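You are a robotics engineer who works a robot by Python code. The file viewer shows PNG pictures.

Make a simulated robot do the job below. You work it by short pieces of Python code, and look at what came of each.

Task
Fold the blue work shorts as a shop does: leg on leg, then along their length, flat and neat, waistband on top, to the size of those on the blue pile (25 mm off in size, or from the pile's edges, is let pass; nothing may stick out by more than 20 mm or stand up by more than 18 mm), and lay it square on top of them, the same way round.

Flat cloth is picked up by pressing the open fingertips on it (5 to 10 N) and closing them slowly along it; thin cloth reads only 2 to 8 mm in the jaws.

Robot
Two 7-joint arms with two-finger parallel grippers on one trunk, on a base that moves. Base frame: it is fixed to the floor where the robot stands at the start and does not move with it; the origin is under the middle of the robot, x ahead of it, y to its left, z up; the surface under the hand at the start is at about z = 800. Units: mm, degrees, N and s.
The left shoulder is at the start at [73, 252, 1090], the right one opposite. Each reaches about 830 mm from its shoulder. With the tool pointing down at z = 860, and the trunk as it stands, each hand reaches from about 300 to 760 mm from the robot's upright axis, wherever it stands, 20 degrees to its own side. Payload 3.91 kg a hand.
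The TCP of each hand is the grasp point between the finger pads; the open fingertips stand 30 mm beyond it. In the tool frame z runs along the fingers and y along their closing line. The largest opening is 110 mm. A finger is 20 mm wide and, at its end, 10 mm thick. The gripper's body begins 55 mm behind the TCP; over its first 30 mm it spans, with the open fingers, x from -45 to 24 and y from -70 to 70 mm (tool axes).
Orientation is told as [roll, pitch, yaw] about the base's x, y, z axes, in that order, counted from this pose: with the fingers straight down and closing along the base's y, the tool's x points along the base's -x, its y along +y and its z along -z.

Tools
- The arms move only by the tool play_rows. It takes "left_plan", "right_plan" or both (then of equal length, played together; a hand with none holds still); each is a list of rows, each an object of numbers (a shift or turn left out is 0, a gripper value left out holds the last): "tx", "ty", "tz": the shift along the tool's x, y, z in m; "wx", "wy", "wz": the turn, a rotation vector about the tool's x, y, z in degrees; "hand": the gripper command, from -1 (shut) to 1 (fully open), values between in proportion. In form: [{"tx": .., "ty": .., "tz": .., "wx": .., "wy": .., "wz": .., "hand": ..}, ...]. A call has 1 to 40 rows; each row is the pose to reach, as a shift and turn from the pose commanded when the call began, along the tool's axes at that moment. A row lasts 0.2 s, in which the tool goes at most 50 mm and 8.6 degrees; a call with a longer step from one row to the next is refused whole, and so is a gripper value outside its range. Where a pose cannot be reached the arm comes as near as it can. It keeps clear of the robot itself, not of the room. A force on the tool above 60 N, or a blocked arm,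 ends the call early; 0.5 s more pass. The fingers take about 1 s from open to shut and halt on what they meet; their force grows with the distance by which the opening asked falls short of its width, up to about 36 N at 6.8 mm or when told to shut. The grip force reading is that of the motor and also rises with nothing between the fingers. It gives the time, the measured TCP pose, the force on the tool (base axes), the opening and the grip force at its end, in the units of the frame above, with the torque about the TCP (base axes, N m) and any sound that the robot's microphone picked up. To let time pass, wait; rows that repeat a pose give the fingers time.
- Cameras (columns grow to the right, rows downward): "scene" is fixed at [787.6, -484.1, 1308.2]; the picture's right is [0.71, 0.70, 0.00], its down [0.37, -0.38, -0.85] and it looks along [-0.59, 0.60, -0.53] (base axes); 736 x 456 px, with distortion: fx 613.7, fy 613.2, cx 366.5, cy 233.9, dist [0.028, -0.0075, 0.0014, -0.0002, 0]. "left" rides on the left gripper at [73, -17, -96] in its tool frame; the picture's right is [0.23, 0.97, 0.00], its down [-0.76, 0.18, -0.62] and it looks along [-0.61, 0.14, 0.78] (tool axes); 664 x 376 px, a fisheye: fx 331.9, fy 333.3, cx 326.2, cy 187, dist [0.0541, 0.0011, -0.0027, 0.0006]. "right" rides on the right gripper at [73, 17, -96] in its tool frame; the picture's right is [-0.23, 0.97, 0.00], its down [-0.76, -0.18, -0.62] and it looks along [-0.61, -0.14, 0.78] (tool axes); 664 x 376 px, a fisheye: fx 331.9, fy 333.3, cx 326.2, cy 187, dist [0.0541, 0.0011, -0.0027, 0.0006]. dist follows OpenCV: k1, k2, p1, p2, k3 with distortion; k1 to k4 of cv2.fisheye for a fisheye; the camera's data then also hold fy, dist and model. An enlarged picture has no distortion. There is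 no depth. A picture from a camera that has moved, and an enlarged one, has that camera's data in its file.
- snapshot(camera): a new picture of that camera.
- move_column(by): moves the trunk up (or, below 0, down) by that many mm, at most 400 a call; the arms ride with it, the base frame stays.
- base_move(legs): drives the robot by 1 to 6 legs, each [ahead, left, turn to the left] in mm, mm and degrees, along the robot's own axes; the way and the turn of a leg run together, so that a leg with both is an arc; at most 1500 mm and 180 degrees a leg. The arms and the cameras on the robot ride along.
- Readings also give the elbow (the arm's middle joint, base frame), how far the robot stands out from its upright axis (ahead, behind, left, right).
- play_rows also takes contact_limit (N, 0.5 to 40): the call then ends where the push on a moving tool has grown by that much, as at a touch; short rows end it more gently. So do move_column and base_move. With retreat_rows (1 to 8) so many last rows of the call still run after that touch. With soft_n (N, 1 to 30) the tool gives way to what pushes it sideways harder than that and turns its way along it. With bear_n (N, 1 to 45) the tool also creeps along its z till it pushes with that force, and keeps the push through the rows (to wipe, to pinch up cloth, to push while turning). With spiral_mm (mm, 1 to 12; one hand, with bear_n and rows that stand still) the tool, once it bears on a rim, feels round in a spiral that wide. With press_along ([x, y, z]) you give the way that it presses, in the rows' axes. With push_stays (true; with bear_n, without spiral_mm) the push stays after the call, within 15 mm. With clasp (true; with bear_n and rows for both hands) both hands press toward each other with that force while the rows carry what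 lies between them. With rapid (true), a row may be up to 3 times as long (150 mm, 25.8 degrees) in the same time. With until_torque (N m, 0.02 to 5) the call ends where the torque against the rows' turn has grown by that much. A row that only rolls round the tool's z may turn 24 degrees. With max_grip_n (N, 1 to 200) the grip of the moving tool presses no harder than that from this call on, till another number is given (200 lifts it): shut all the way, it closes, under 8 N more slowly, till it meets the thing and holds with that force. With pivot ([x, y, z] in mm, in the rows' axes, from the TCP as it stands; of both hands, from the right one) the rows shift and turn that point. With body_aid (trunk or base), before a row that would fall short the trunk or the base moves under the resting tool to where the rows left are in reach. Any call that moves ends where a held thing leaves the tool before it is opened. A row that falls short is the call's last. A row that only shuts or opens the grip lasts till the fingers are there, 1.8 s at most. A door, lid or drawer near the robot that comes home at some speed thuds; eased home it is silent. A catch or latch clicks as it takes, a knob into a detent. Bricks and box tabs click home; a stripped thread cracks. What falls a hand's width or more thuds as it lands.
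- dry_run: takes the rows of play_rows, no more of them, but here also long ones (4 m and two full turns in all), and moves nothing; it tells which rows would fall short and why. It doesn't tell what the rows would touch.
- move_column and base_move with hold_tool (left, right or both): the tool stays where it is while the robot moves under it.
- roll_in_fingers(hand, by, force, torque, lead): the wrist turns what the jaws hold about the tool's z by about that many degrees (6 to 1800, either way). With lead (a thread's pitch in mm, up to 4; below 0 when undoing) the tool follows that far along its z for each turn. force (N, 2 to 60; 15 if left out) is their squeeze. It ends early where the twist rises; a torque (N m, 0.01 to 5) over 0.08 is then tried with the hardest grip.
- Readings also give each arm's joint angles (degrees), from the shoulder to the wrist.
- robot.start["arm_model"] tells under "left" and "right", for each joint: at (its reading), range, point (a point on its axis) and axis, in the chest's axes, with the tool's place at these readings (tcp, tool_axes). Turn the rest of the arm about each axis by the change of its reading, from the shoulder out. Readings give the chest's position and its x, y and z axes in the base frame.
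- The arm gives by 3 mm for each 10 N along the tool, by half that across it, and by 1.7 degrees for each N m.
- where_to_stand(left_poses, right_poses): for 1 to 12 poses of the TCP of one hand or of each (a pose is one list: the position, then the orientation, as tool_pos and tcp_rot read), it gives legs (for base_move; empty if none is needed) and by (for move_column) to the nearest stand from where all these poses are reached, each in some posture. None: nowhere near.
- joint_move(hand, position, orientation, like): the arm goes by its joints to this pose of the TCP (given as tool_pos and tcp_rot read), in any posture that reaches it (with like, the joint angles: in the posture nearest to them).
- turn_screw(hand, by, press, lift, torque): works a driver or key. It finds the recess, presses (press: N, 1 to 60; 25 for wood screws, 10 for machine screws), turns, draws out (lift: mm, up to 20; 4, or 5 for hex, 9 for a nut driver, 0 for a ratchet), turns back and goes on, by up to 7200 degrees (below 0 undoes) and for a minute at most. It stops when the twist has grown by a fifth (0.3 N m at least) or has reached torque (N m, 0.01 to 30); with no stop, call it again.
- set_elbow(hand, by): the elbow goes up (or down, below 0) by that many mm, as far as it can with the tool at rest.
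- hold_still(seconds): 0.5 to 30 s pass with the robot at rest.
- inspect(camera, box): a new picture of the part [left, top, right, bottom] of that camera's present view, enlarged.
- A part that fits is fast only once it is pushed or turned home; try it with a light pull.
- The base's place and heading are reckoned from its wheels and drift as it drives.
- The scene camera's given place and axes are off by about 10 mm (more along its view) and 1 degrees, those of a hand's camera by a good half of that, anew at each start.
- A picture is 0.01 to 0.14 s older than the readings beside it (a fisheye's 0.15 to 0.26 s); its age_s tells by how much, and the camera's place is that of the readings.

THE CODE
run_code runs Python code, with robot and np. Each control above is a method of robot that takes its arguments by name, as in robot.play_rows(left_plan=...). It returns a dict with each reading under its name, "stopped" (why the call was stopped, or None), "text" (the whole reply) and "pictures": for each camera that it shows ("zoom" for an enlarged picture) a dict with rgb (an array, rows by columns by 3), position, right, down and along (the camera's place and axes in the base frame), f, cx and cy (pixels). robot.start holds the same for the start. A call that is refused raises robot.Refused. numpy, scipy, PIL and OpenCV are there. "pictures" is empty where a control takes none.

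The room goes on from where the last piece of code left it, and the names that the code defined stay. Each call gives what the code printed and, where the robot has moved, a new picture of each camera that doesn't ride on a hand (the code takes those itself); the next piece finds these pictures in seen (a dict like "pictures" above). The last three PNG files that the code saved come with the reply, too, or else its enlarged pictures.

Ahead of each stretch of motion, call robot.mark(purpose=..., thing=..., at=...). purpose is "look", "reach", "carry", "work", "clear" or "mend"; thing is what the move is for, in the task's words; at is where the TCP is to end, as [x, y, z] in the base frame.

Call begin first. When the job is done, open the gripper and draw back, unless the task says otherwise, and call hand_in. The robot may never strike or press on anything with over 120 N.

Request:
begin()

```text
The code runs in /workdir/runs/start0.
time: 0.0
left_tool_pos: [355.6, 101.4, 1107.4]
left_tcp_rot: [0.1, -0.1, 0.4]
left_contact_force: [0.0, 0.0, 0.0]
left_moment: [0.0, 0.0, 0.0]
left_gripper_width: 110.0
left_grip_force: 0.1
left_joint angles: [149.6, 32.0, -82.0, 118.0, 123.0, -98.0, 90.5]
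left_elbow: [331.0, 403.1, 1238.9]
right_tool_pos: [375.3, -209.7, 1053.4]
right_tcp_rot: [0.3, 0.4, 0.2]
right_contact_force: [0.0, 0.0, 0.0]
right_moment: [0.0, 0.0, 0.0]
right_gripper_width: 110.0
right_grip_force: 0.1
right_joint angles: [146.6, 52.5, -89.2, 126.4, -63.8, 97.4, -104.4]
right_elbow: [276.0, -498.1, 1190.0]
trunk travel left (down, up): [-354.0, 160.0]
robot x, y, heading: [2.6, -0.7, -0.2]
stands out: [420.0, 300.0, 470.0, 560.0]
chest position: [55.4, -0.1, 1099.9]
chest axes: [[0.8618, 0.0, -0.5072], [0.0, 1.0, 0.0], [0.5072, 0.0, 0.8618]]
at 0 s; pictures: scene
```

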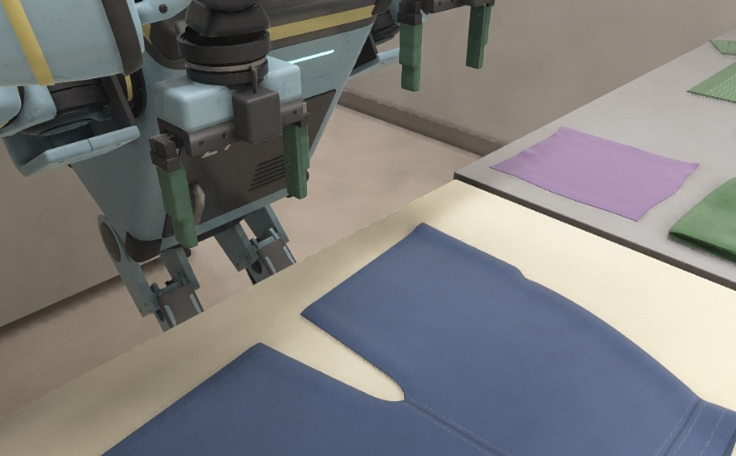

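```python
from PIL import Image
import cv2, json
print(robot.start.keys())
def save(p,name):
    Image.fromarray(np.asarray(p['rgb']).astype(np.uint8)).save(name)
S={}
for c in ['scene','left','right']:
    r=robot.snapshot(camera=c)
    p=r['pictures'][c]; S[c]=p
    print(c,{k:v for k,v in p.items() if k!='rgb'})
    im=Image.fromarray(np.asarray(p['rgb']).astype(np.uint8)); im=im.resize((im.width*2,im.height*2),Image.LANCZOS); im.save(c+'0.png')
print(robot.start['arm_model'])
```

```text
dict_keys(['stopped', 'text', 'time', 'left_tool_pos', 'left_tcp_rot', 'left_contact_force', 'left_moment', 'left_gripper_width', 'left_grip_force', 'left_joint angles', 'left_elbow', 'right_tool_pos', 'right_tcp_rot', 'right_contact_force', 'right_moment', 'right_gripper_width', 'right_grip_force', 'right_joint angles', 'right_elbow', 'trunk travel left (down, up)', 'robot x, y, heading', 'stands out', 'chest position', 'chest axes', 'pictures', 'arm_model'])
scene {'position': array([ 787.6, -484.1, 1308.2]), 'right': array([0.7128, 0.7014, 0.    ]), 'down': array([ 0.3735, -0.3795, -0.8465]), 'along': array([-0.5937,  0.6033, -0.5325]), 'f': 613.7, 'cx': 366.5, 'cy': 233.9, 'fy': 613.2, 'dist': array([ 0.028 , -0.0075,  0.0014, -0.0002,  0.    ]), 'model': 'radial', 'age_s': 0.032}
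left {'position': array([ 282.3,   83.4, 1202.7]), 'right': array([-0.2335,  0.9724,  0.001 ]), 'down': array([0.7597, 0.1818, 0.6244]), 'along': array([ 0.6069,  0.1465, -0.7812]), 'f': 331.9, 'cx': 326.2, 'cy': 187.0, 'fy': 333.3, 'dist': array([ 0.0541,  0.0011, -0.0027,  0.0006]), 'model': 'fisheye', 'age_s': 0.199}
right {'position': array([ 303.4, -192.9, 1150. ]), 'right': array([0.225 , 0.9744, 0.0036]), 'down': array([ 0.767 , -0.1794,  0.616 ]), 'along': array([ 0.601 , -0.1358, -0.7877]), 'f': 331.9, 'cx': 326.2, 'cy': 187.0, 'fy': 333.3, 'dist': array([ 0.0541,  0.0011, -0.0027,  0.0006]), 'model': 'fisheye', 'age_s': 0.246}
{'left': {'at': [149.64, 32.03, -82.04, 117.98, 123.05, -98.05, 90.5], 'range': [[-66.0, 170.0], [-23.0, 147.0], [-147.0, 147.0], [2.0, 144.0], [-164.0, 164.0], [-115.0, 115.0], [-172.0, 172.0]], 'point': [[20.0, 182.0, 0.0], [20.0, 252.0, 0.0], [62.8, 305.0, 73.0], [167.0, 403.3, 259.1], [173.3, 308.2, 297.6], [158.3, 101.4, 322.4], [186.3, 101.4, 275.1]], 'axis': [[0.0, -1.0, 0.0], [-0.8629, 0.0, 0.5054], [-0.4285, -0.5304, -0.7315], [0.8917, -0.1173, -0.4372], [0.072, 0.9903, -0.1189], [-0.8609, 0.0015, -0.5088], [-0.5088, -0.001, 0.8609]], 'slides': [False, False, False, False, False, False, False], 'tcp': [254.9, 101.6, 158.8], 'tool_axes': [[-0.8609, -0.0072, -0.5088], [-0.0067, 1.0, -0.0028], [0.5088, 0.001, -0.8609]]}, 'right': {'at': [146.59, 52.49, -89.21, 126.38, -63.78, 97.4, -104.36], 'range': [[-66.0, 170.0], [-23.0, 147.0], [-147.0, 147.0], [2.0, 144.0], [-164.0, 164.0], [-115.0, 115.0], [-172.0, 172.0]], 'point': [[20.0, -182.0, 0.0], [20.0, -252.0, 0.0], [53.5, -331.2, 50.8], [144.3, -497.7, 189.3], [174.1, -411.6, 236.8], [204.1, -210.9, 286.5], [231.6, -210.6, 238.9]], 'axis': [[0.0, -1.0, 0.0], [0.8348, 0.0, -0.5506],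 [0.3353, -0.7932, 0.5083], [-0.8407, -0.0084, 0.5414], [0.1434, 0.9607, 0.2376], [-0.8398, 0.2452, -0.4843], [0.5008, 0.0053, -0.8656]], 'slides': [False, False, False, False, False, False, False], 'tcp': [299.2, -209.9, 122.0], 'tool_axes': [[-0.8656, -0.0029, -0.5008], [-0.0052, 1.0, 0.0031], [0.5008, 0.0053, -0.8656]]}}
at 0 s; pictures: scene0.png, left0.png, right0.png
```

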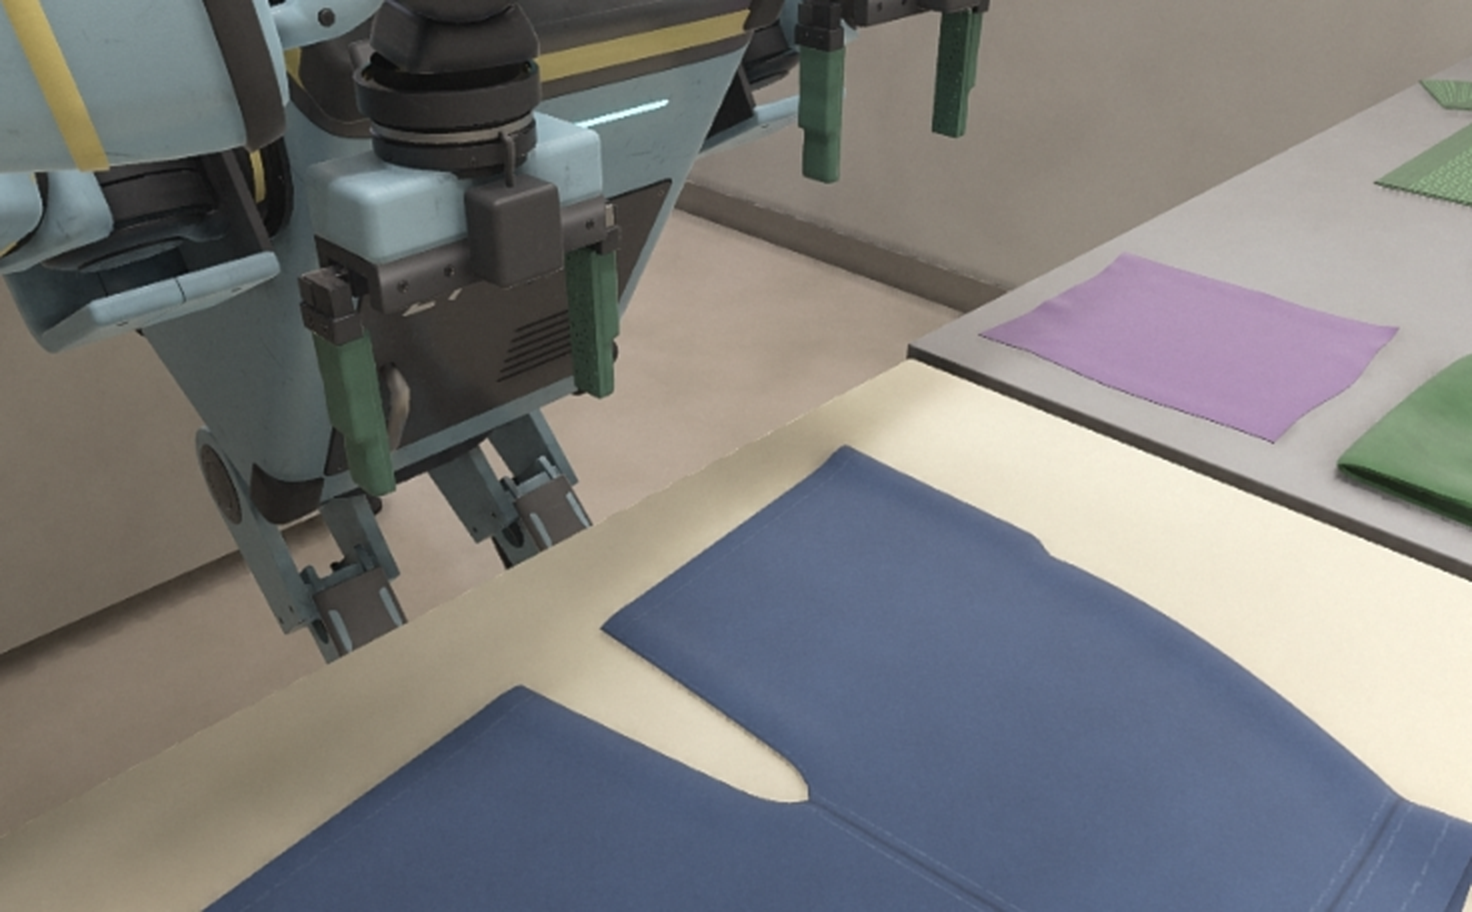

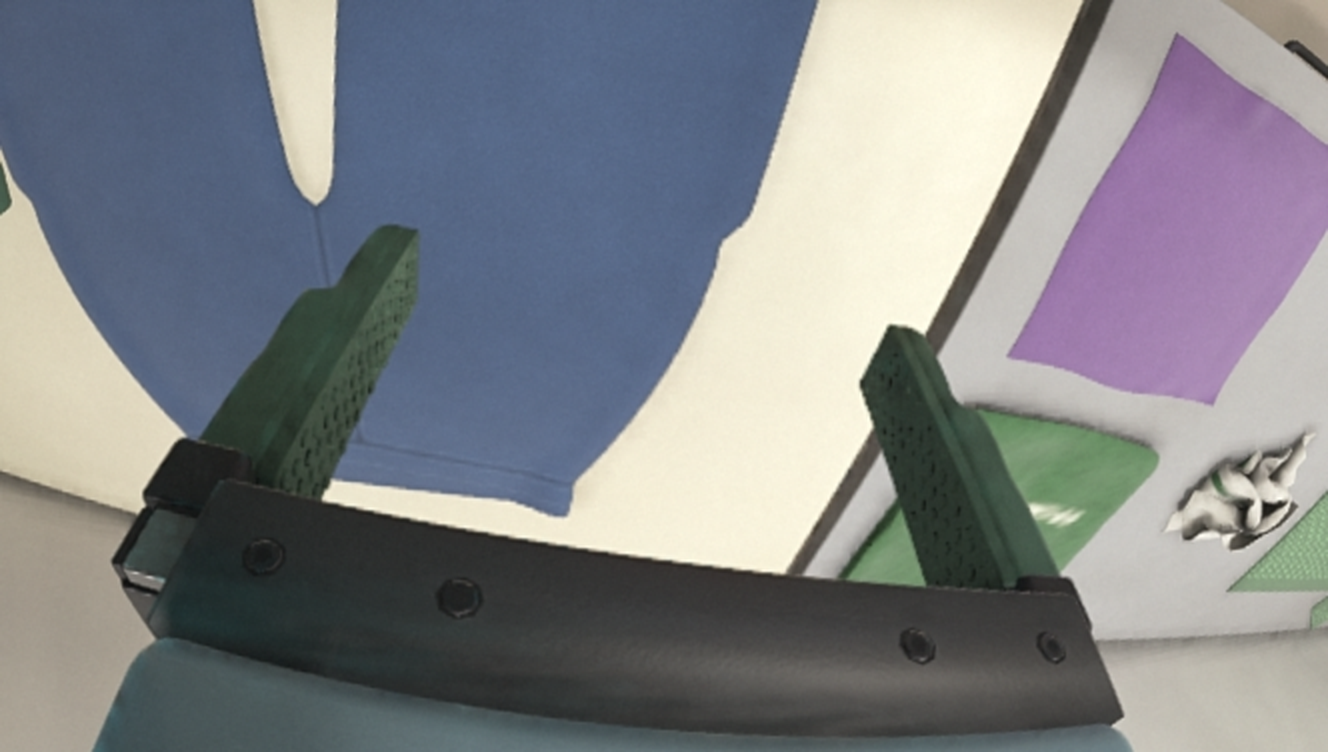

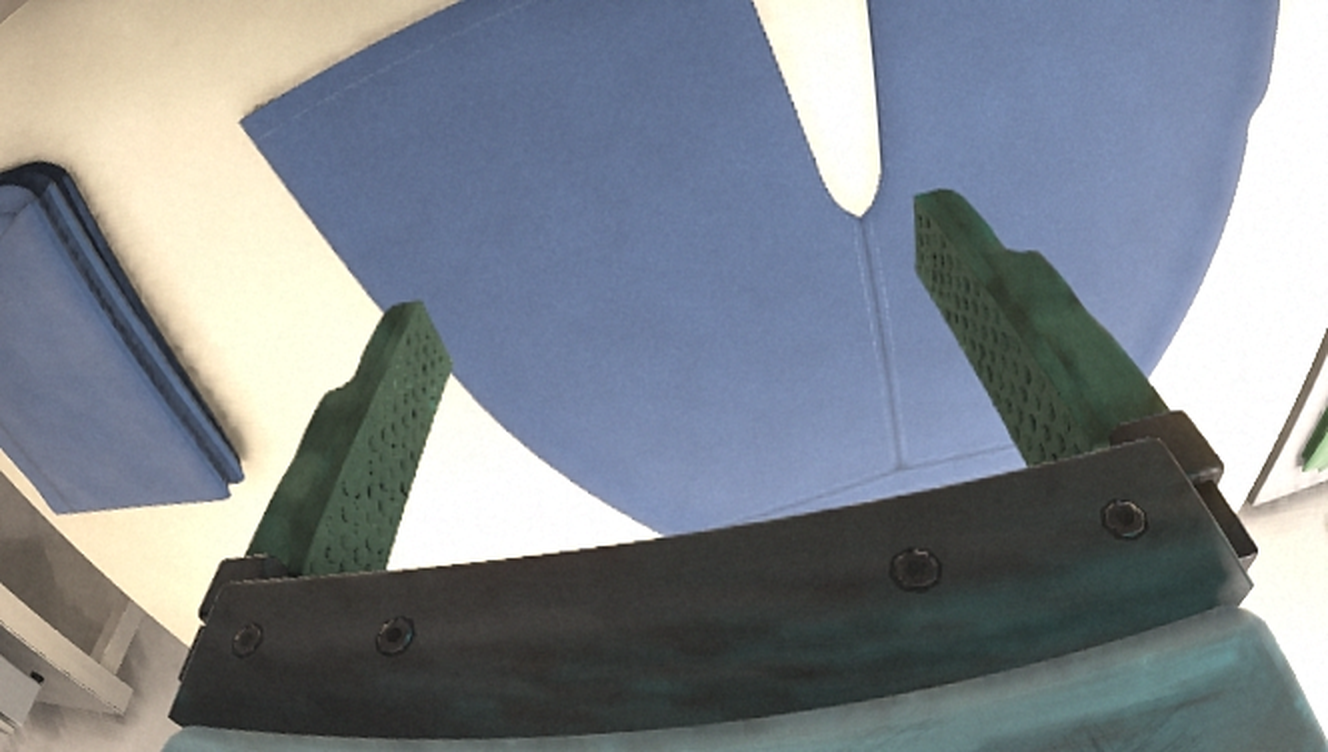

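```python
from PIL import ImageDraw
def proj(p,P):
    P=np.asarray(P,float); d=P-np.asarray(p['position'])
    x=d@np.asarray(p['right']); y=d@np.asarray(p['down']); z=d@np.asarray(p['along'])
    fx=p['f']; fy=p.get('fy',fx); k=p.get('dist',None); m=p.get('model',None)
    if m=='fisheye':
        r=np.hypot(x,y); th=np.arctan2(r,z)
        td=th*(1+k[0]*th**2+k[1]*th**4+k[2]*th**6+k[3]*th**8)
        s=td/np.maximum(r,1e-9); u=x*s; v=y*s; ok=th<1.45
    else:
        zz=np.where(z>1,z,np.nan); a=x/zz; b=y/zz; ok=z>1
        if k is not None and m=='radial':
            r2=a*a+b*b; rad=1+k[0]*r2+k[1]*r2**2+k[4]*r2**3
            u=a*rad+2*k[2]*a*b+k[3]*(r2+2*a*a); v=b*rad+k[2]*(r2+2*b*b)+2*k[3]*a*b
            ok=ok&(r2<1.5)
        else: u,v=a,b
    U=np.where(ok,u*fx+p['cx'],-1e4); V=np.where(ok,v*fy+p['cy'],-1e4)
    return np.stack([U,V],-1)
def ray(p,u,v):
    fx=p['f']; fy=p.get('fy',fx); k=p.get('dist',None); m=p.get('model',None)
    a=(u-p['cx'])/fx; b=(v-p['cy'])/fy
    if m=='fisheye':
        td=np.hypot(a,b); th=td
        for i in range(20): th=td/(1+k[0]*th**2+k[1]*th**4+k[2]*th**6+k[3]*th**8)
        d=np.array([np.sin(th)*a/max(td,1e-9),np.sin(th)*b/max(td,1e-9),np.cos(th)])
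    elif m=='radial':
        q=cv2.undistortPoints(np.array([[[u,v]]],float),np.array([[fx,0,p['cx']],[0,fy,p['cy']],[0,0,1]]),np.asarray(k))[0,0]
        d=np.array([q[0],q[1],1])
    else: d=np.array([a,b,1])
    w=d[0]*np.asarray(p['right'])+d[1]*np.asarray(p['down'])+d[2]*np.asarray(p['along'])
    return w/np.linalg.norm(w)
def bp(p,u,v,z=800):
    w=ray(p,u,v); o=np.asarray(p['position']); return o+w*(z-o[2])/w[2]
def tri(obs):
    A=np.zeros((3,3)); b=np.zeros(3)
    for p,u,v in obs:
        w=ray(p,u,v); M=np.eye(3)-np.outer(w,w); A+=M; b+=M@np.asarray(p['position'])
    X=np.linalg.solve(A,b)
    return X,[round(float(np.linalg.norm(np.cross(X-p['position'],ray(p,u,v)))),1) for p,u,v in obs]
def top(p,z=800,xr=(150,1000),yr=(-850,500),s=1.0,grid=50,name=None):
    # up = +x, left=+y
    xs=np.arange(xr[1],xr[0],-1/s); ys=np.arange(yr[1],yr[0],-1/s)
    X,Y=np.meshgrid(xs,ys,indexing='ij'); P=np.stack([X,Y,np.full_like(X,z)],-1)
    uv=proj(p,P).astype(np.float32); uv=np.nan_to_num(uv,nan=-1e4)
    im=cv2.remap(np.asarray(p['rgb']).astype(np.uint8),uv[...,0],uv[...,1],cv2.INTER_CUBIC)
    I=Image.fromarray(im)
    if grid:
        D=ImageDraw.Draw(I,'RGBA')
        for x in range(int(np.ceil(xr[0]/grid))*grid,xr[1]+1,grid):
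            r=(xr[1]-x)*s; D.line([(0,r),(I.width,r)],fill=(255,0,0,90 if x%100==0 else 40)); D.text((2,r-11),str(x),fill=(255,0,0,255))
        for y in range(int(np.ceil(yr[0]/grid))*grid,yr[1]+1,grid):
            c=(yr[1]-y)*s; D.line([(c,0),(c,I.height)],fill=(255,0,0,90 if y%100==0 else 40)); D.text((c+2,2),str(y),fill=(255,0,0,255))
    if name: I.save(name)
    return I
for c in S: top(S[c],name='t_'+c+'.png')
```

```text
at 0 s; pictures: t_scene.png, t_left.png, t_right.png
```

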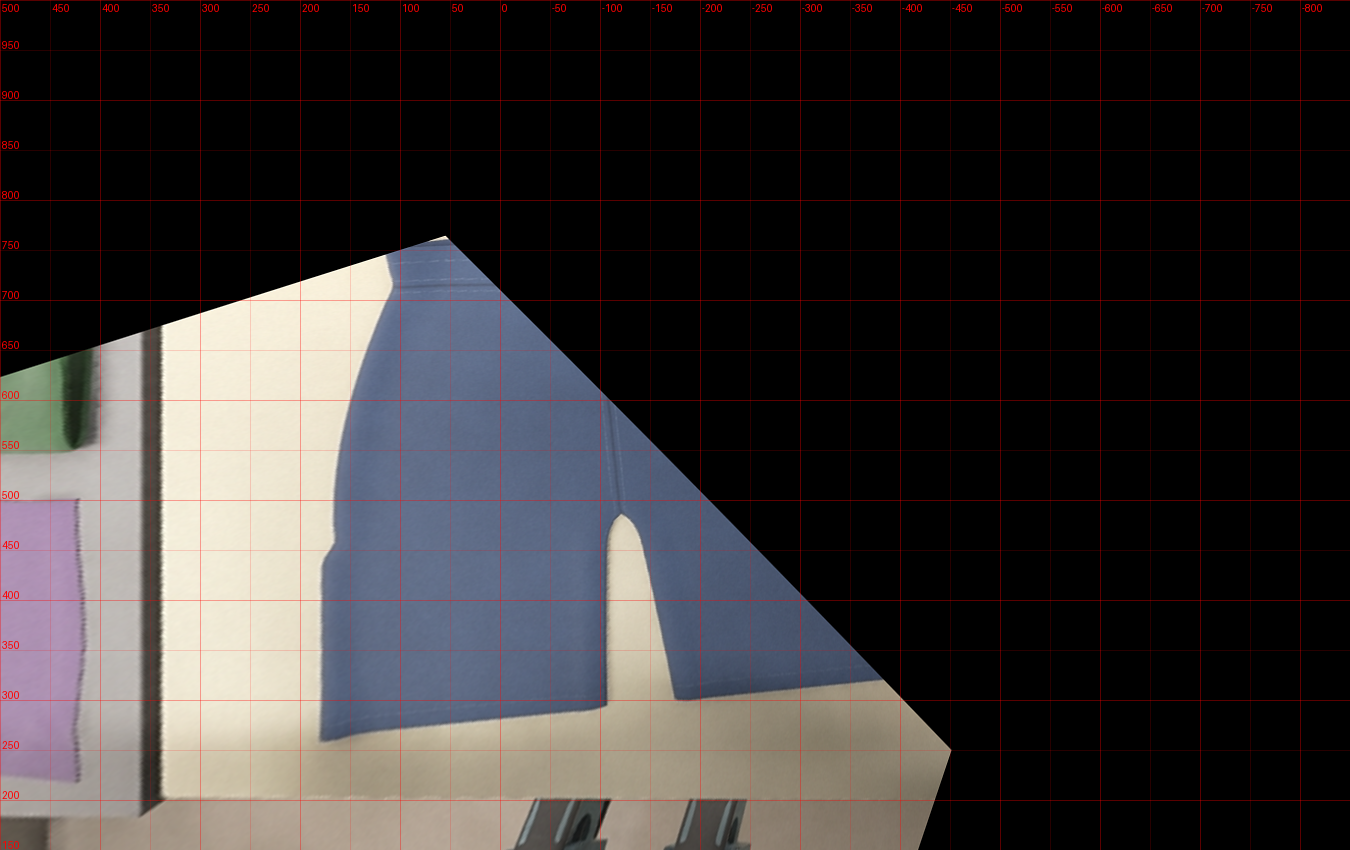

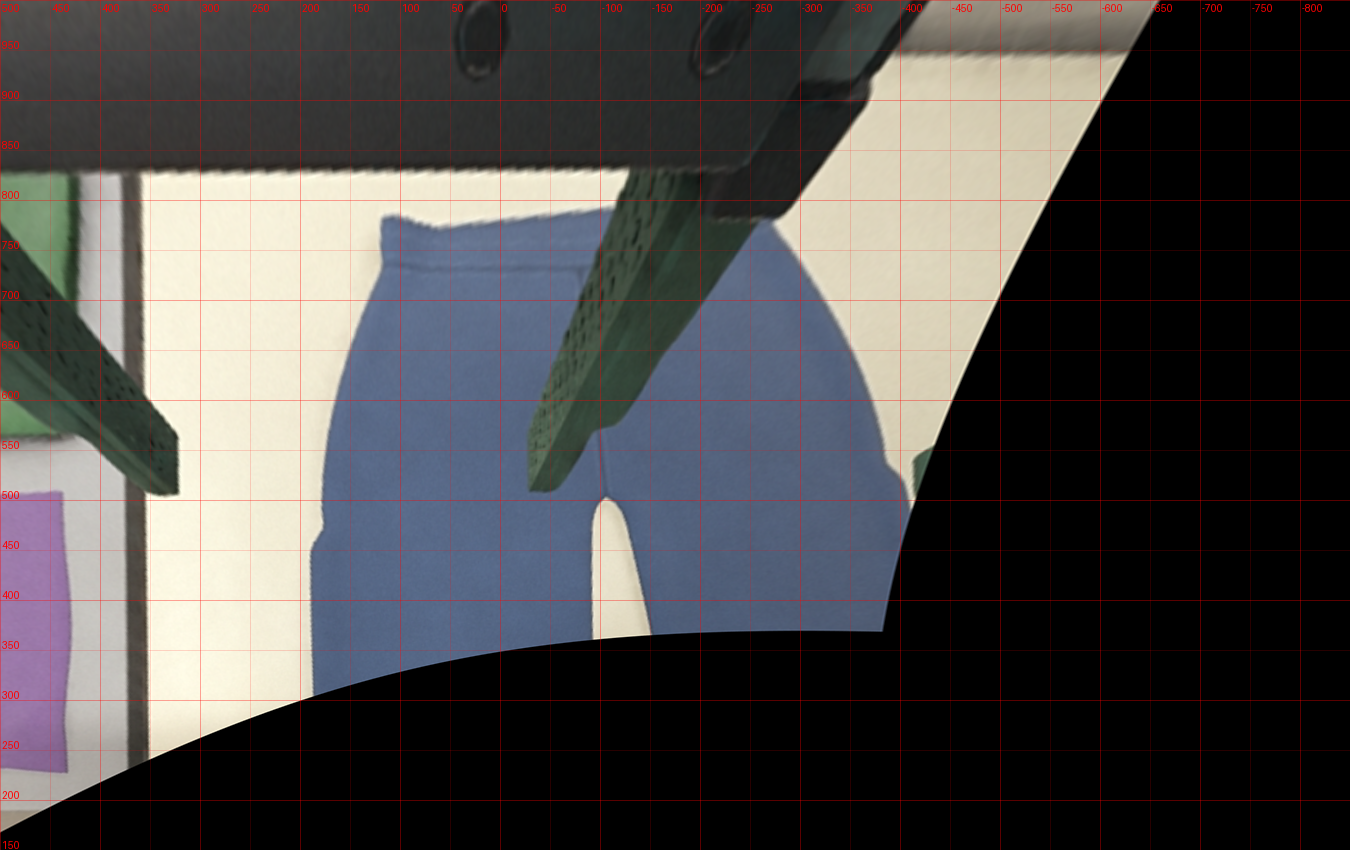

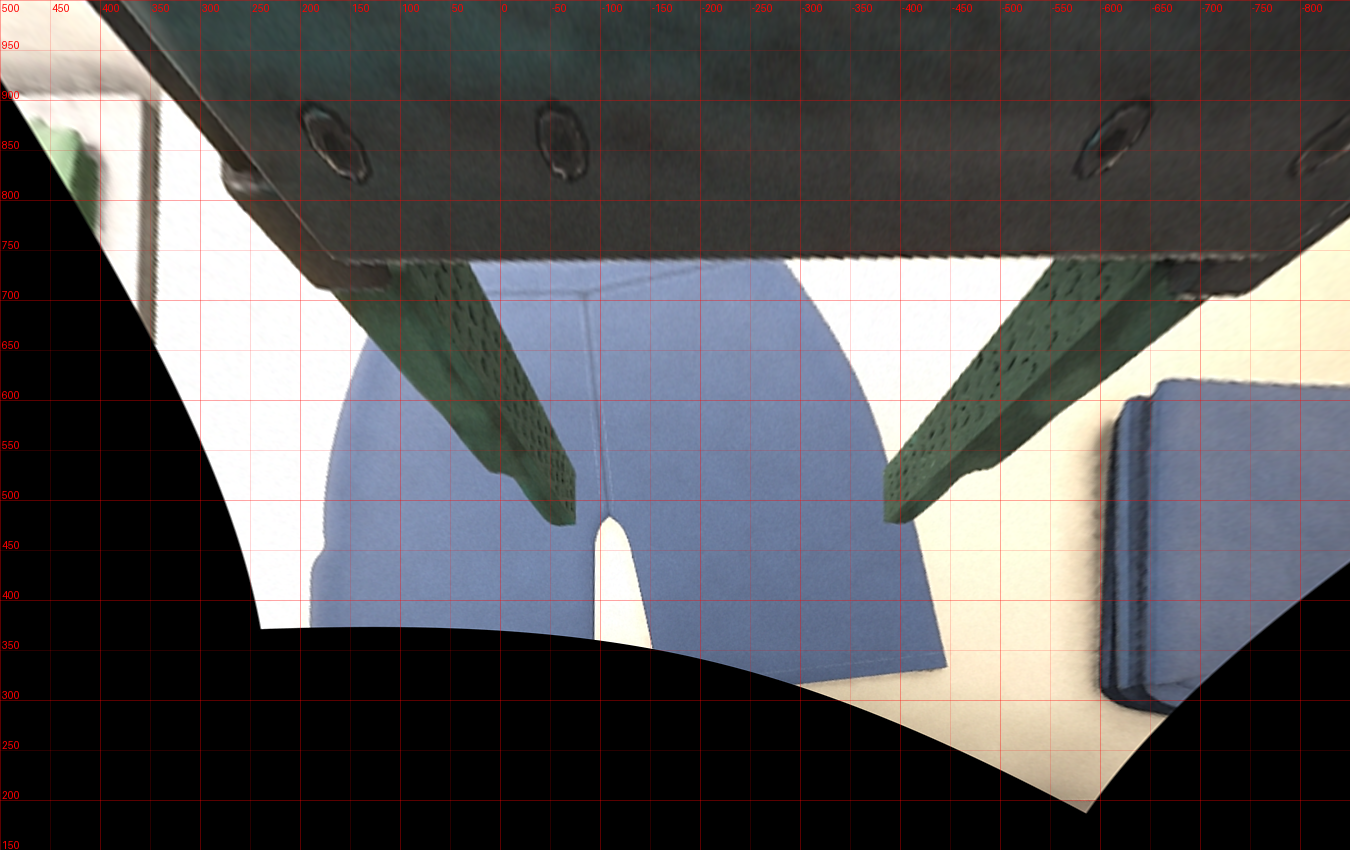

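```python
r=robot.inspect(camera='right',box=[0,60,160,280]); Z=r['pictures']['zoom']; print({k:v for k,v in Z.items() if k!='rgb'}, Z['rgb'].shape); save(Z,'z1.png')
r=robot.inspect(camera='right',box=[0,70,70,140]); Z2=r['pictures']['zoom']; save(Z2,'z2.png')
r=robot.inspect(camera='right',box=[60,190,140,270]); Z3=r['pictures']['zoom']; save(Z3,'z3.png')
```

```text
{'position': array([ 303.4, -192.9, 1150. ]), 'right': array([0.225 , 0.9744, 0.0036]), 'down': array([ 0.767 , -0.1794,  0.616 ]), 'along': array([ 0.601 , -0.1358, -0.7877]), 'f': 688.4, 'cx': 1018.1, 'cy': 387.9, 'age_s': 0.246} (664, 664, 3)
at 0 s; pictures: z1.png, z2.png, z3.png
```

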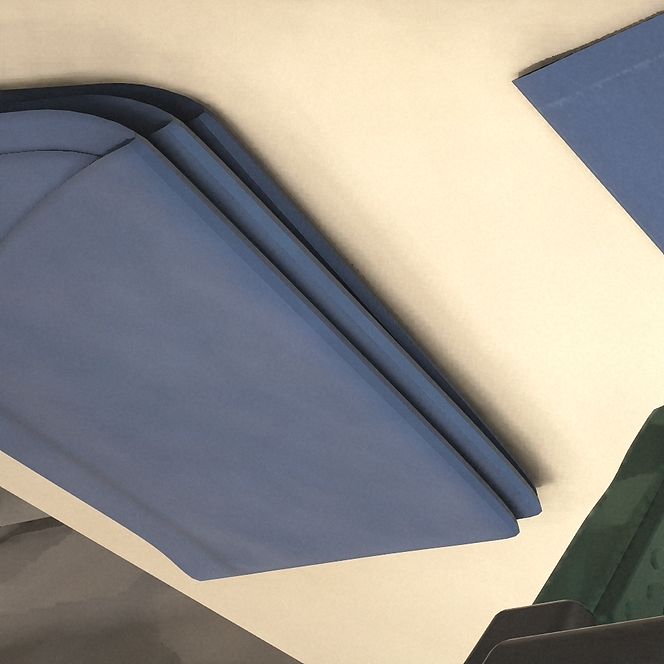

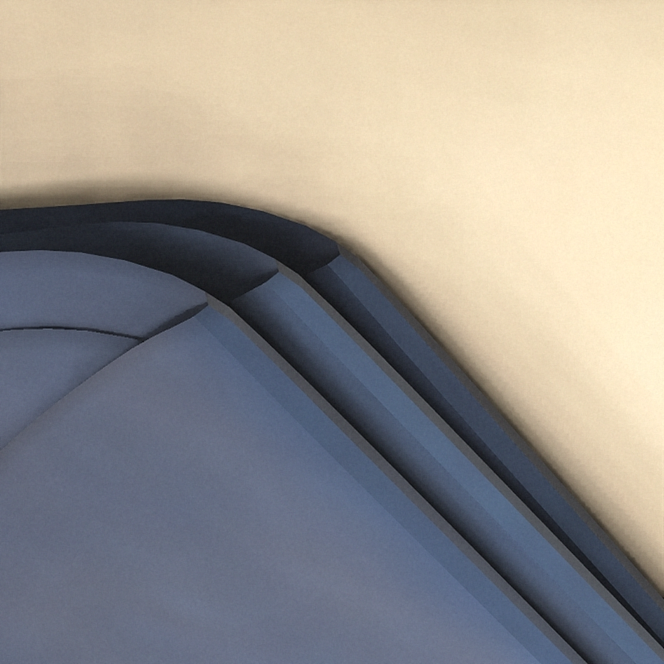

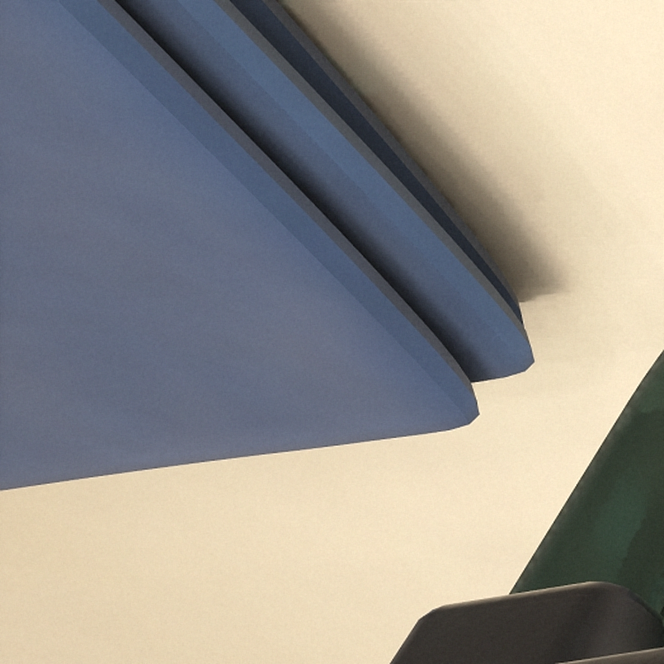

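```python
r=robot.inspect(camera='right',box=[0,0,200,376]); Z4=r['pictures']['zoom']; print({k:v for k,v in Z4.items() if k!='rgb'}); save(Z4,'z4.png')
top(Z4,z=845,xr=(150,750),yr=(-1000,-400),s=1.6,name='t1.png')
top(Z,z=845,xr=(150,750),yr=(-1000,-400),s=1.6,name='t2.png')
```

```text
{'position': array([ 303.4, -192.9, 1150. ]), 'right': array([0.225 , 0.9744, 0.0036]), 'down': array([ 0.767 , -0.1794,  0.616 ]), 'along': array([ 0.601 , -0.1358, -0.7877]), 'f': 366.2, 'cx': 694.1, 'cy': 329.5, 'age_s': 0.246}
at 0 s; pictures: z4.png, t1.png, t2.png
```

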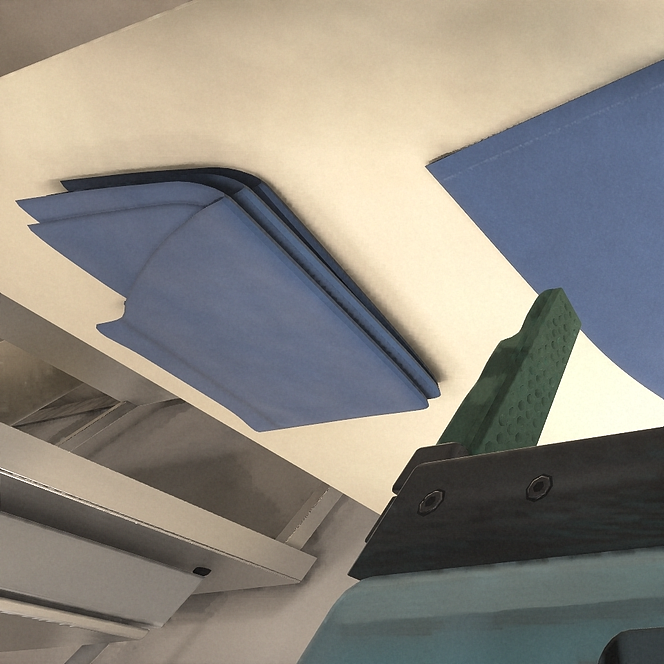

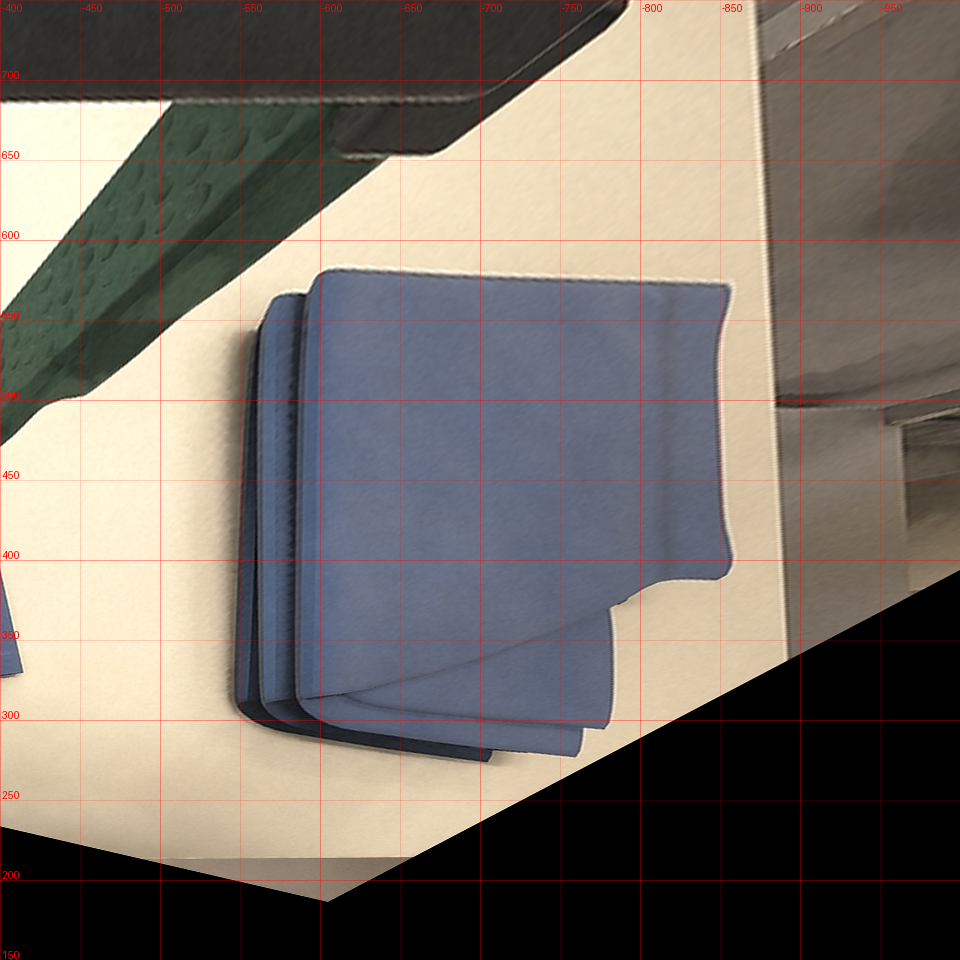

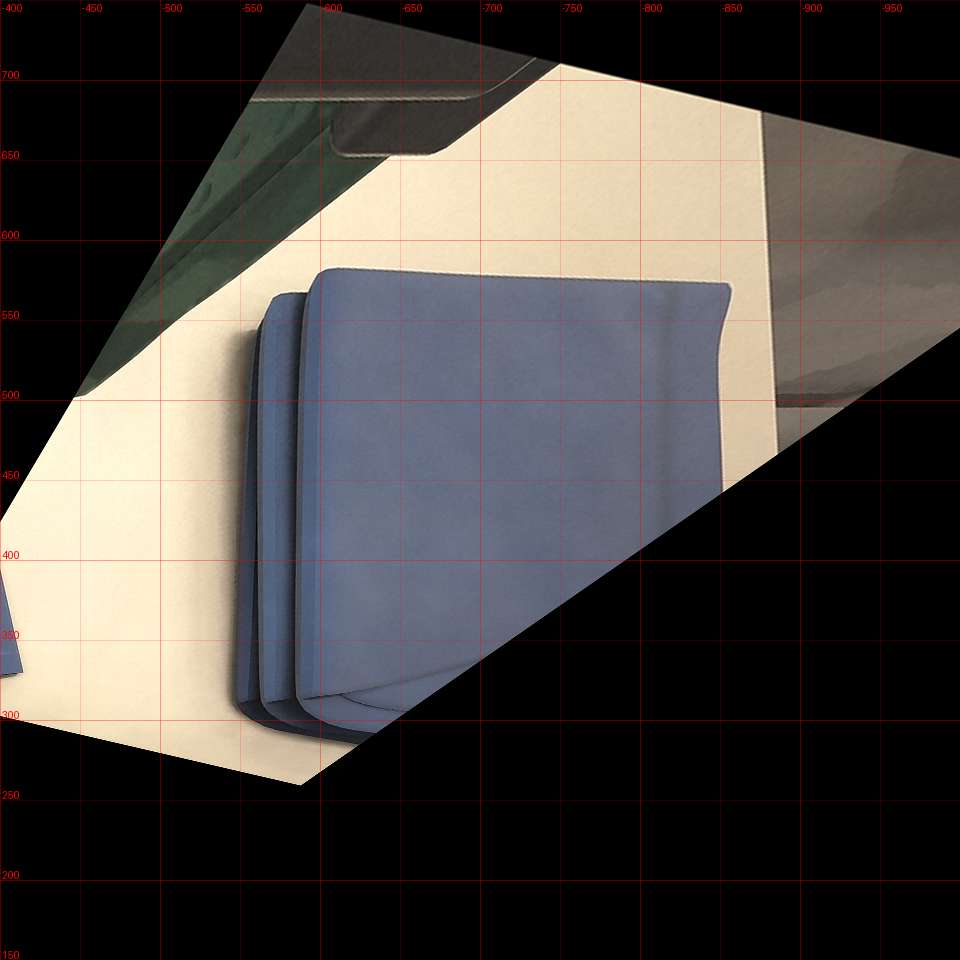

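```python
r=robot.inspect(camera='scene',box=[280,190,580,420]); A1=r['pictures']['zoom']; save(A1,'a1.png')
r=robot.inspect(camera='left',box=[0,0,400,300]); A2=r['pictures']['zoom']; save(A2,'a2.png')
r=robot.inspect(camera='right',box=[100,0,560,300]); A3=r['pictures']['zoom']; save(A3,'a3.png')
```

```text
at 0 s; pictures: a1.png, a2.png, a3.png
```

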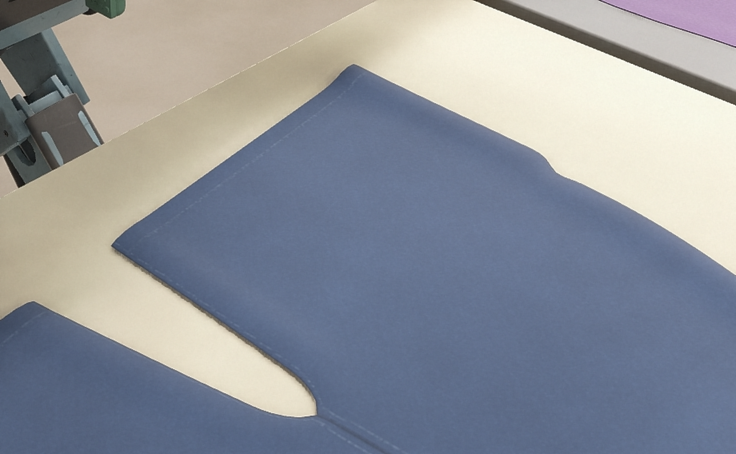

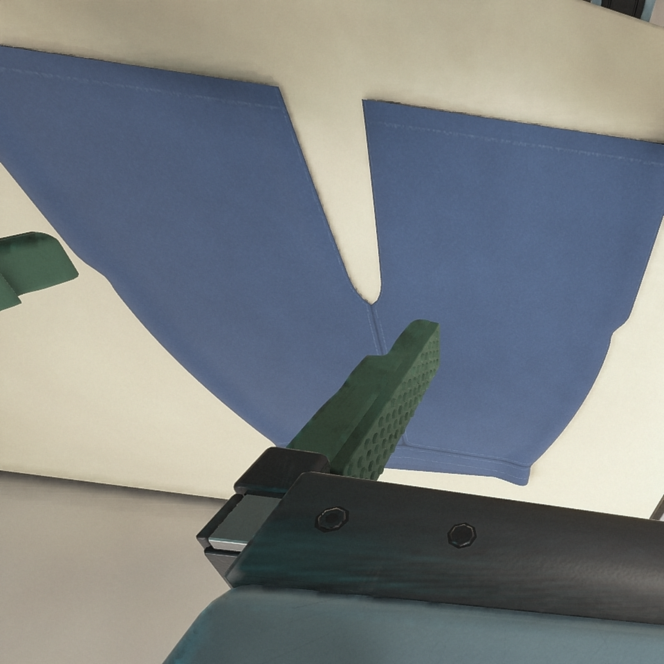

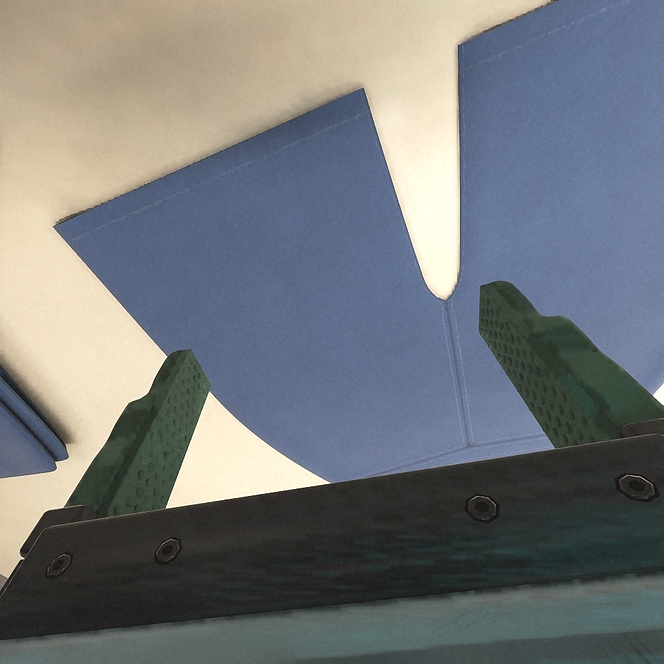

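```python
pts={'crotch':[(A1,317,415),(A2,374,304),(A3,444,300)],
 'hemLin':[(A1,112,245),(A2,364,99),(A3,459,45)],
 'hemRin':[(A1,34,301),(A2,278,86),(A3,364,88)],
 'seamtop':[(A2,404,443),(A3,469,445)],
 'notchL':[(A1,556,173),(A2,612,333)]}
for k,o in pts.items():
    print(k,np.round(tri(o)[0],1),tri(o)[1],[np.round(bp(p,u,v,804)[:2],0).tolist() for p,u,v in o])
top(A2,z=804,xr=(150,950),yr=(-600,400),s=1.2,name='t1.png')
top(A3,z=804,xr=(150,950),yr=(-600,400),s=1.2,name='t2.png')
for L,R in [([[345,-420,832,0,0,0]],[[770,-255,832,0,0,0]]),([[770,-255,832,0,0,0],[745,90,832,0,0,0]],[[345,-420,832,0,0,0],[285,160,832,0,0,0]]),
            ([[345,-420,832,0,0,0],[285,160,832,0,0,0]],[[770,-255,832,0,0,0],[745,90,832,0,0,0]])]:
    try:
        r=robot.where_to_stand(left_poses=L,right_poses=R); print(r['text'])
    except Exception as e: print(e)
```

```text
crotch [ 491.6 -108.7  795.4] [11.1, 14.0, 4.7] [[490.0, -124.0], [500.0, -99.0], [482.0, -110.0]]
hemLin [300.9 -96.8 799. ] [10.0, 13.6, 7.6] [[300.0, -109.0], [313.0, -89.0], [294.0, -95.0]]
hemRin [ 308.8 -165.5  798.9] [10.4, 13.6, 7.8] [[307.0, -176.0], [321.0, -157.0], [302.0, -162.0]]
seamtop [724.9 -78.8 793. ] [7.2, 7.2] [[723.0, -77.0], [701.0, -84.0]]
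notchL [464.5 170.2 804.6] [8.7, 8.7] [[461.0, 160.0], [472.0, 177.0]]
legs: None
by: None
legs: None
by: None
legs: None
by: None
at 0 s; pictures: scene, t1.png, t2.png
```

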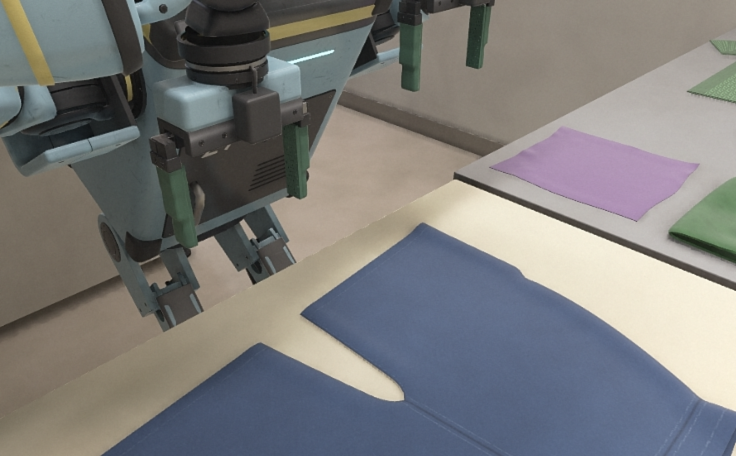

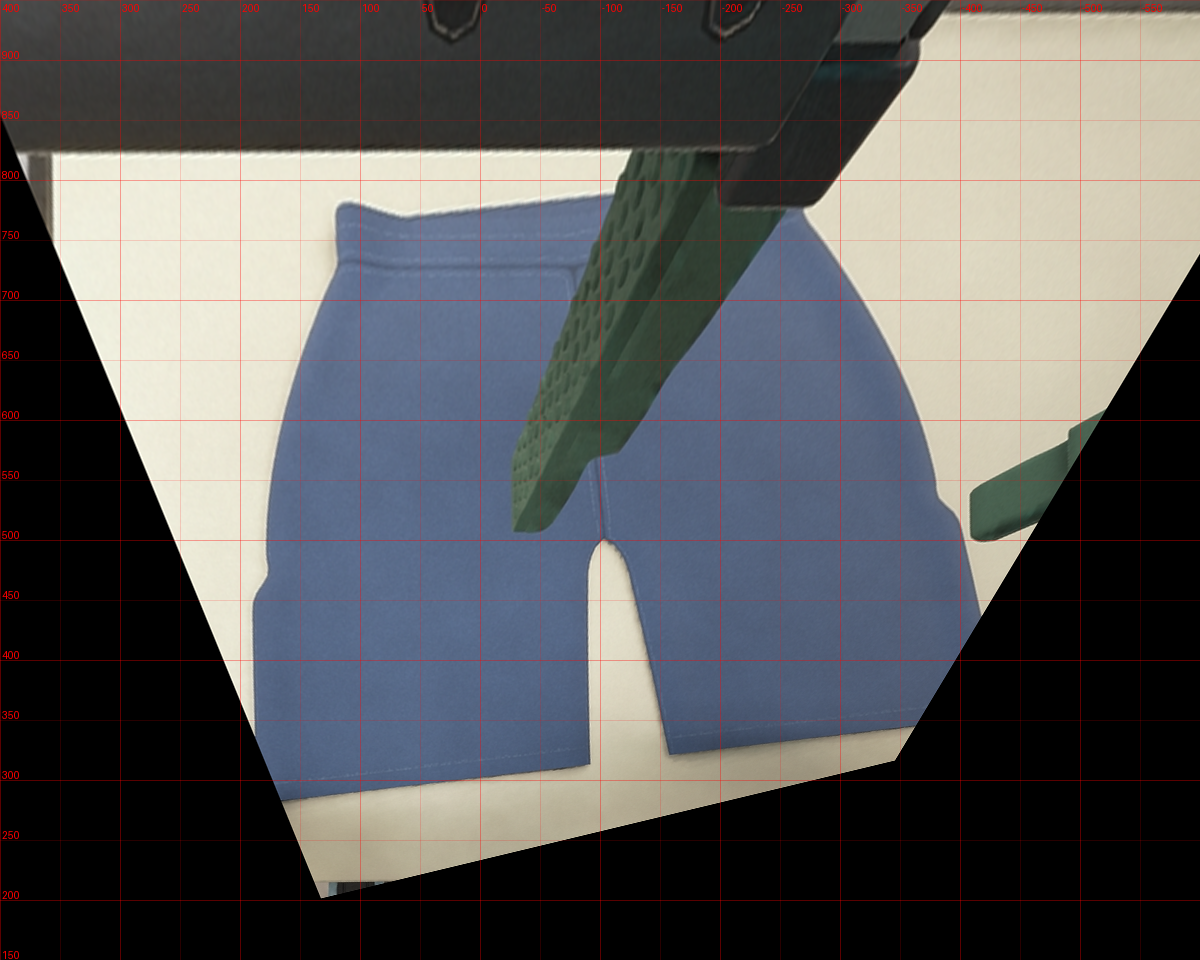

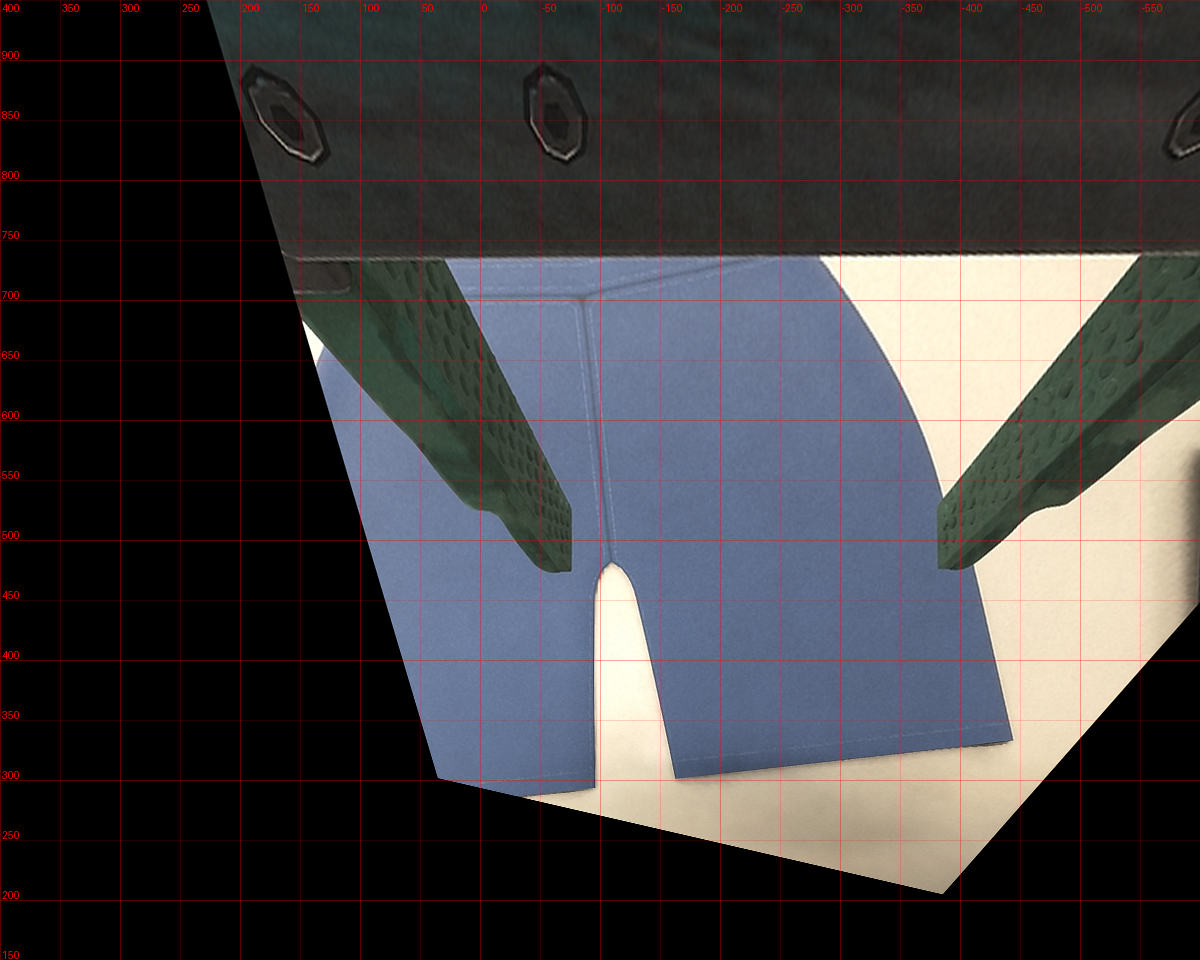

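```python
def wts(L=None,R=None):
    kw={}
    if L: kw['left_poses']=L
    if R: kw['right_poses']=R
    try:
        r=robot.where_to_stand(**kw); return r['text'].replace('\n',' ')
    except Exception as e: return str(e)
import time
for x in [700,740,770,800,850,900,1000]:
    t=time.time(); print(x,wts(R=[[x,-255,832,0,0,0]]),round(time.time()-t,1))
for x in [300,250,200,150]:
    print(x,wts(R=[[x,-420,832,0,0,0]]), wts(L=[[x,160,832,0,0,0]]), wts(R=[[x,160,832,0,0,0]]))
print(wts(L=[[770,-255,832,0,0,0]],R=[[345,-420,832,0,0,0]]))
print(wts(R=[[745,90,832,0,0,0]],L=[[285,160,832,0,0,0]]))
```

```text
700 legs: [[150.0, 0.0, 0.0]] by: 0.0 0.2
740 legs: [[150.0, 0.0, 0.0]] by: 0.0 0.2
770 legs: [[75.0, 0.0, 0.0], [0.0, 0.0, 30.0]] by: 0.0 0.2
800 legs: [[150.0, -75.0, 0.0], [0.0, 0.0, 30.0]] by: 100.0 0.2
850 legs: [[150.0, -75.0, 0.0], [0.0, 0.0, 30.0]] by: 100.0 0.2
900 legs: [[150.0, -75.0, 0.0], [0.0, 0.0, 30.0]] by: 100.0 0.2
1000 legs: None by: None 0.2
300 legs: [] by: 0.0 legs: [] by: 100.0 legs: [] by: 0.0
250 legs: [] by: 100.0 legs: [] by: 100.0 legs: [] by: 0.0
200 legs: [] by: 100.0 legs: [[-75.0, 75.0, 0.0]] by: 0.0 legs: [] by: 100.0
150 legs: [] by: 100.0 legs: [[-75.0, 0.0, 0.0]] by: 100.0 legs: [[-75.0, 75.0, 0.0]] by: 0.0
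legs: [[75.0, -375.0, 0.0], [0.0, 0.0, -30.0]] by: 0.0
legs: [[0.0, 0.0, 60.0]] by: 0.0
at 0 s; pictures: scene
```

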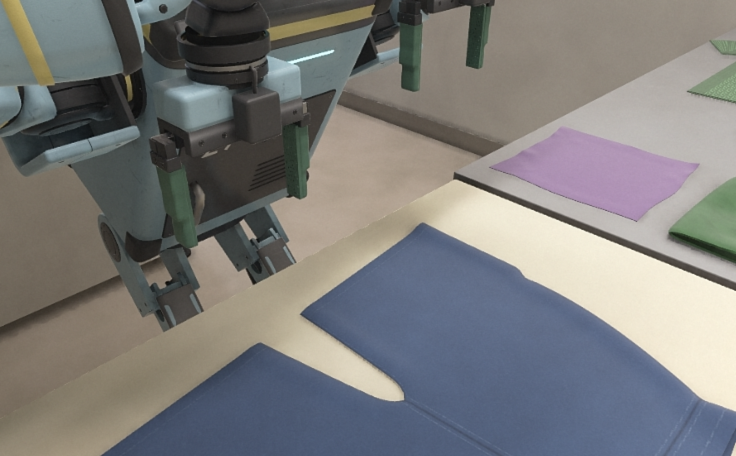

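```python
from scipy.spatial.transform import Rotation as Rot
R0=np.diag([-1.,1,-1])
def rpy2R(r): return Rot.from_euler('xyz',r,degrees=True).as_matrix()@R0
def R2rpy(R): return Rot.from_matrix(R@R0.T).as_euler('xyz',degrees=True)
st=robot.start
def pose(r,h): return np.array(r[h+'_tool_pos'],float), rpy2R(r[h+'_tcp_rot'])
FZ={}
ims=[]
for h,boxes in [('left',[[160,95,240,175],[410,150,490,230]]),('right',[[165,135,245,215],[435,80,515,160]])]:
    p,R=pose(st,h)
    row=[]
    for i,b in enumerate(boxes):
        z=robot.inspect(camera=h,box=b)['pictures']['zoom']; FZ[h,i]=z
        I=Image.fromarray(z['rgb'].astype(np.uint8)); I=I.point(lambda v:int(255*(v/255)**0.7)); D=ImageDraw.Draw(I)
        sy=-1 if i==0 else 1
        for x in (-10,10):
            for y in (55,65):
                u,v=proj(z,p+R@np.array([x,sy*y,30])); D.ellipse([u-3,v-3,u+3,v+3],outline='red'); D.text((u+4,v),f'{x},{sy*y}',fill='red')
                print(h,i,x,sy*y,round(float(u)),round(float(v)))
        row.append(np.array(I))
    Image.fromarray(np.hstack(row)).save(f'f_{h}.png')
```

```text
left 0 -10 -55 380 381
left 0 -10 -65 213 349
left 0 10 -55 377 80
left 0 10 -65 194 42
left 1 -10 55 163 280
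left 1 -10 65 303 307
left 1 10 55 303 28
left 1 10 65 452 59
right 0 -10 -55 478 387
right 0 -10 -65 338 415
right 0 10 -55 338 134
right 0 10 -65 188 166
right 1 -10 55 101 481
right 1 -10 65 257 450
right 1 10 55 103 200
right 1 10 65 274 163
at 0 s; pictures: f_left.png, f_right.png
```

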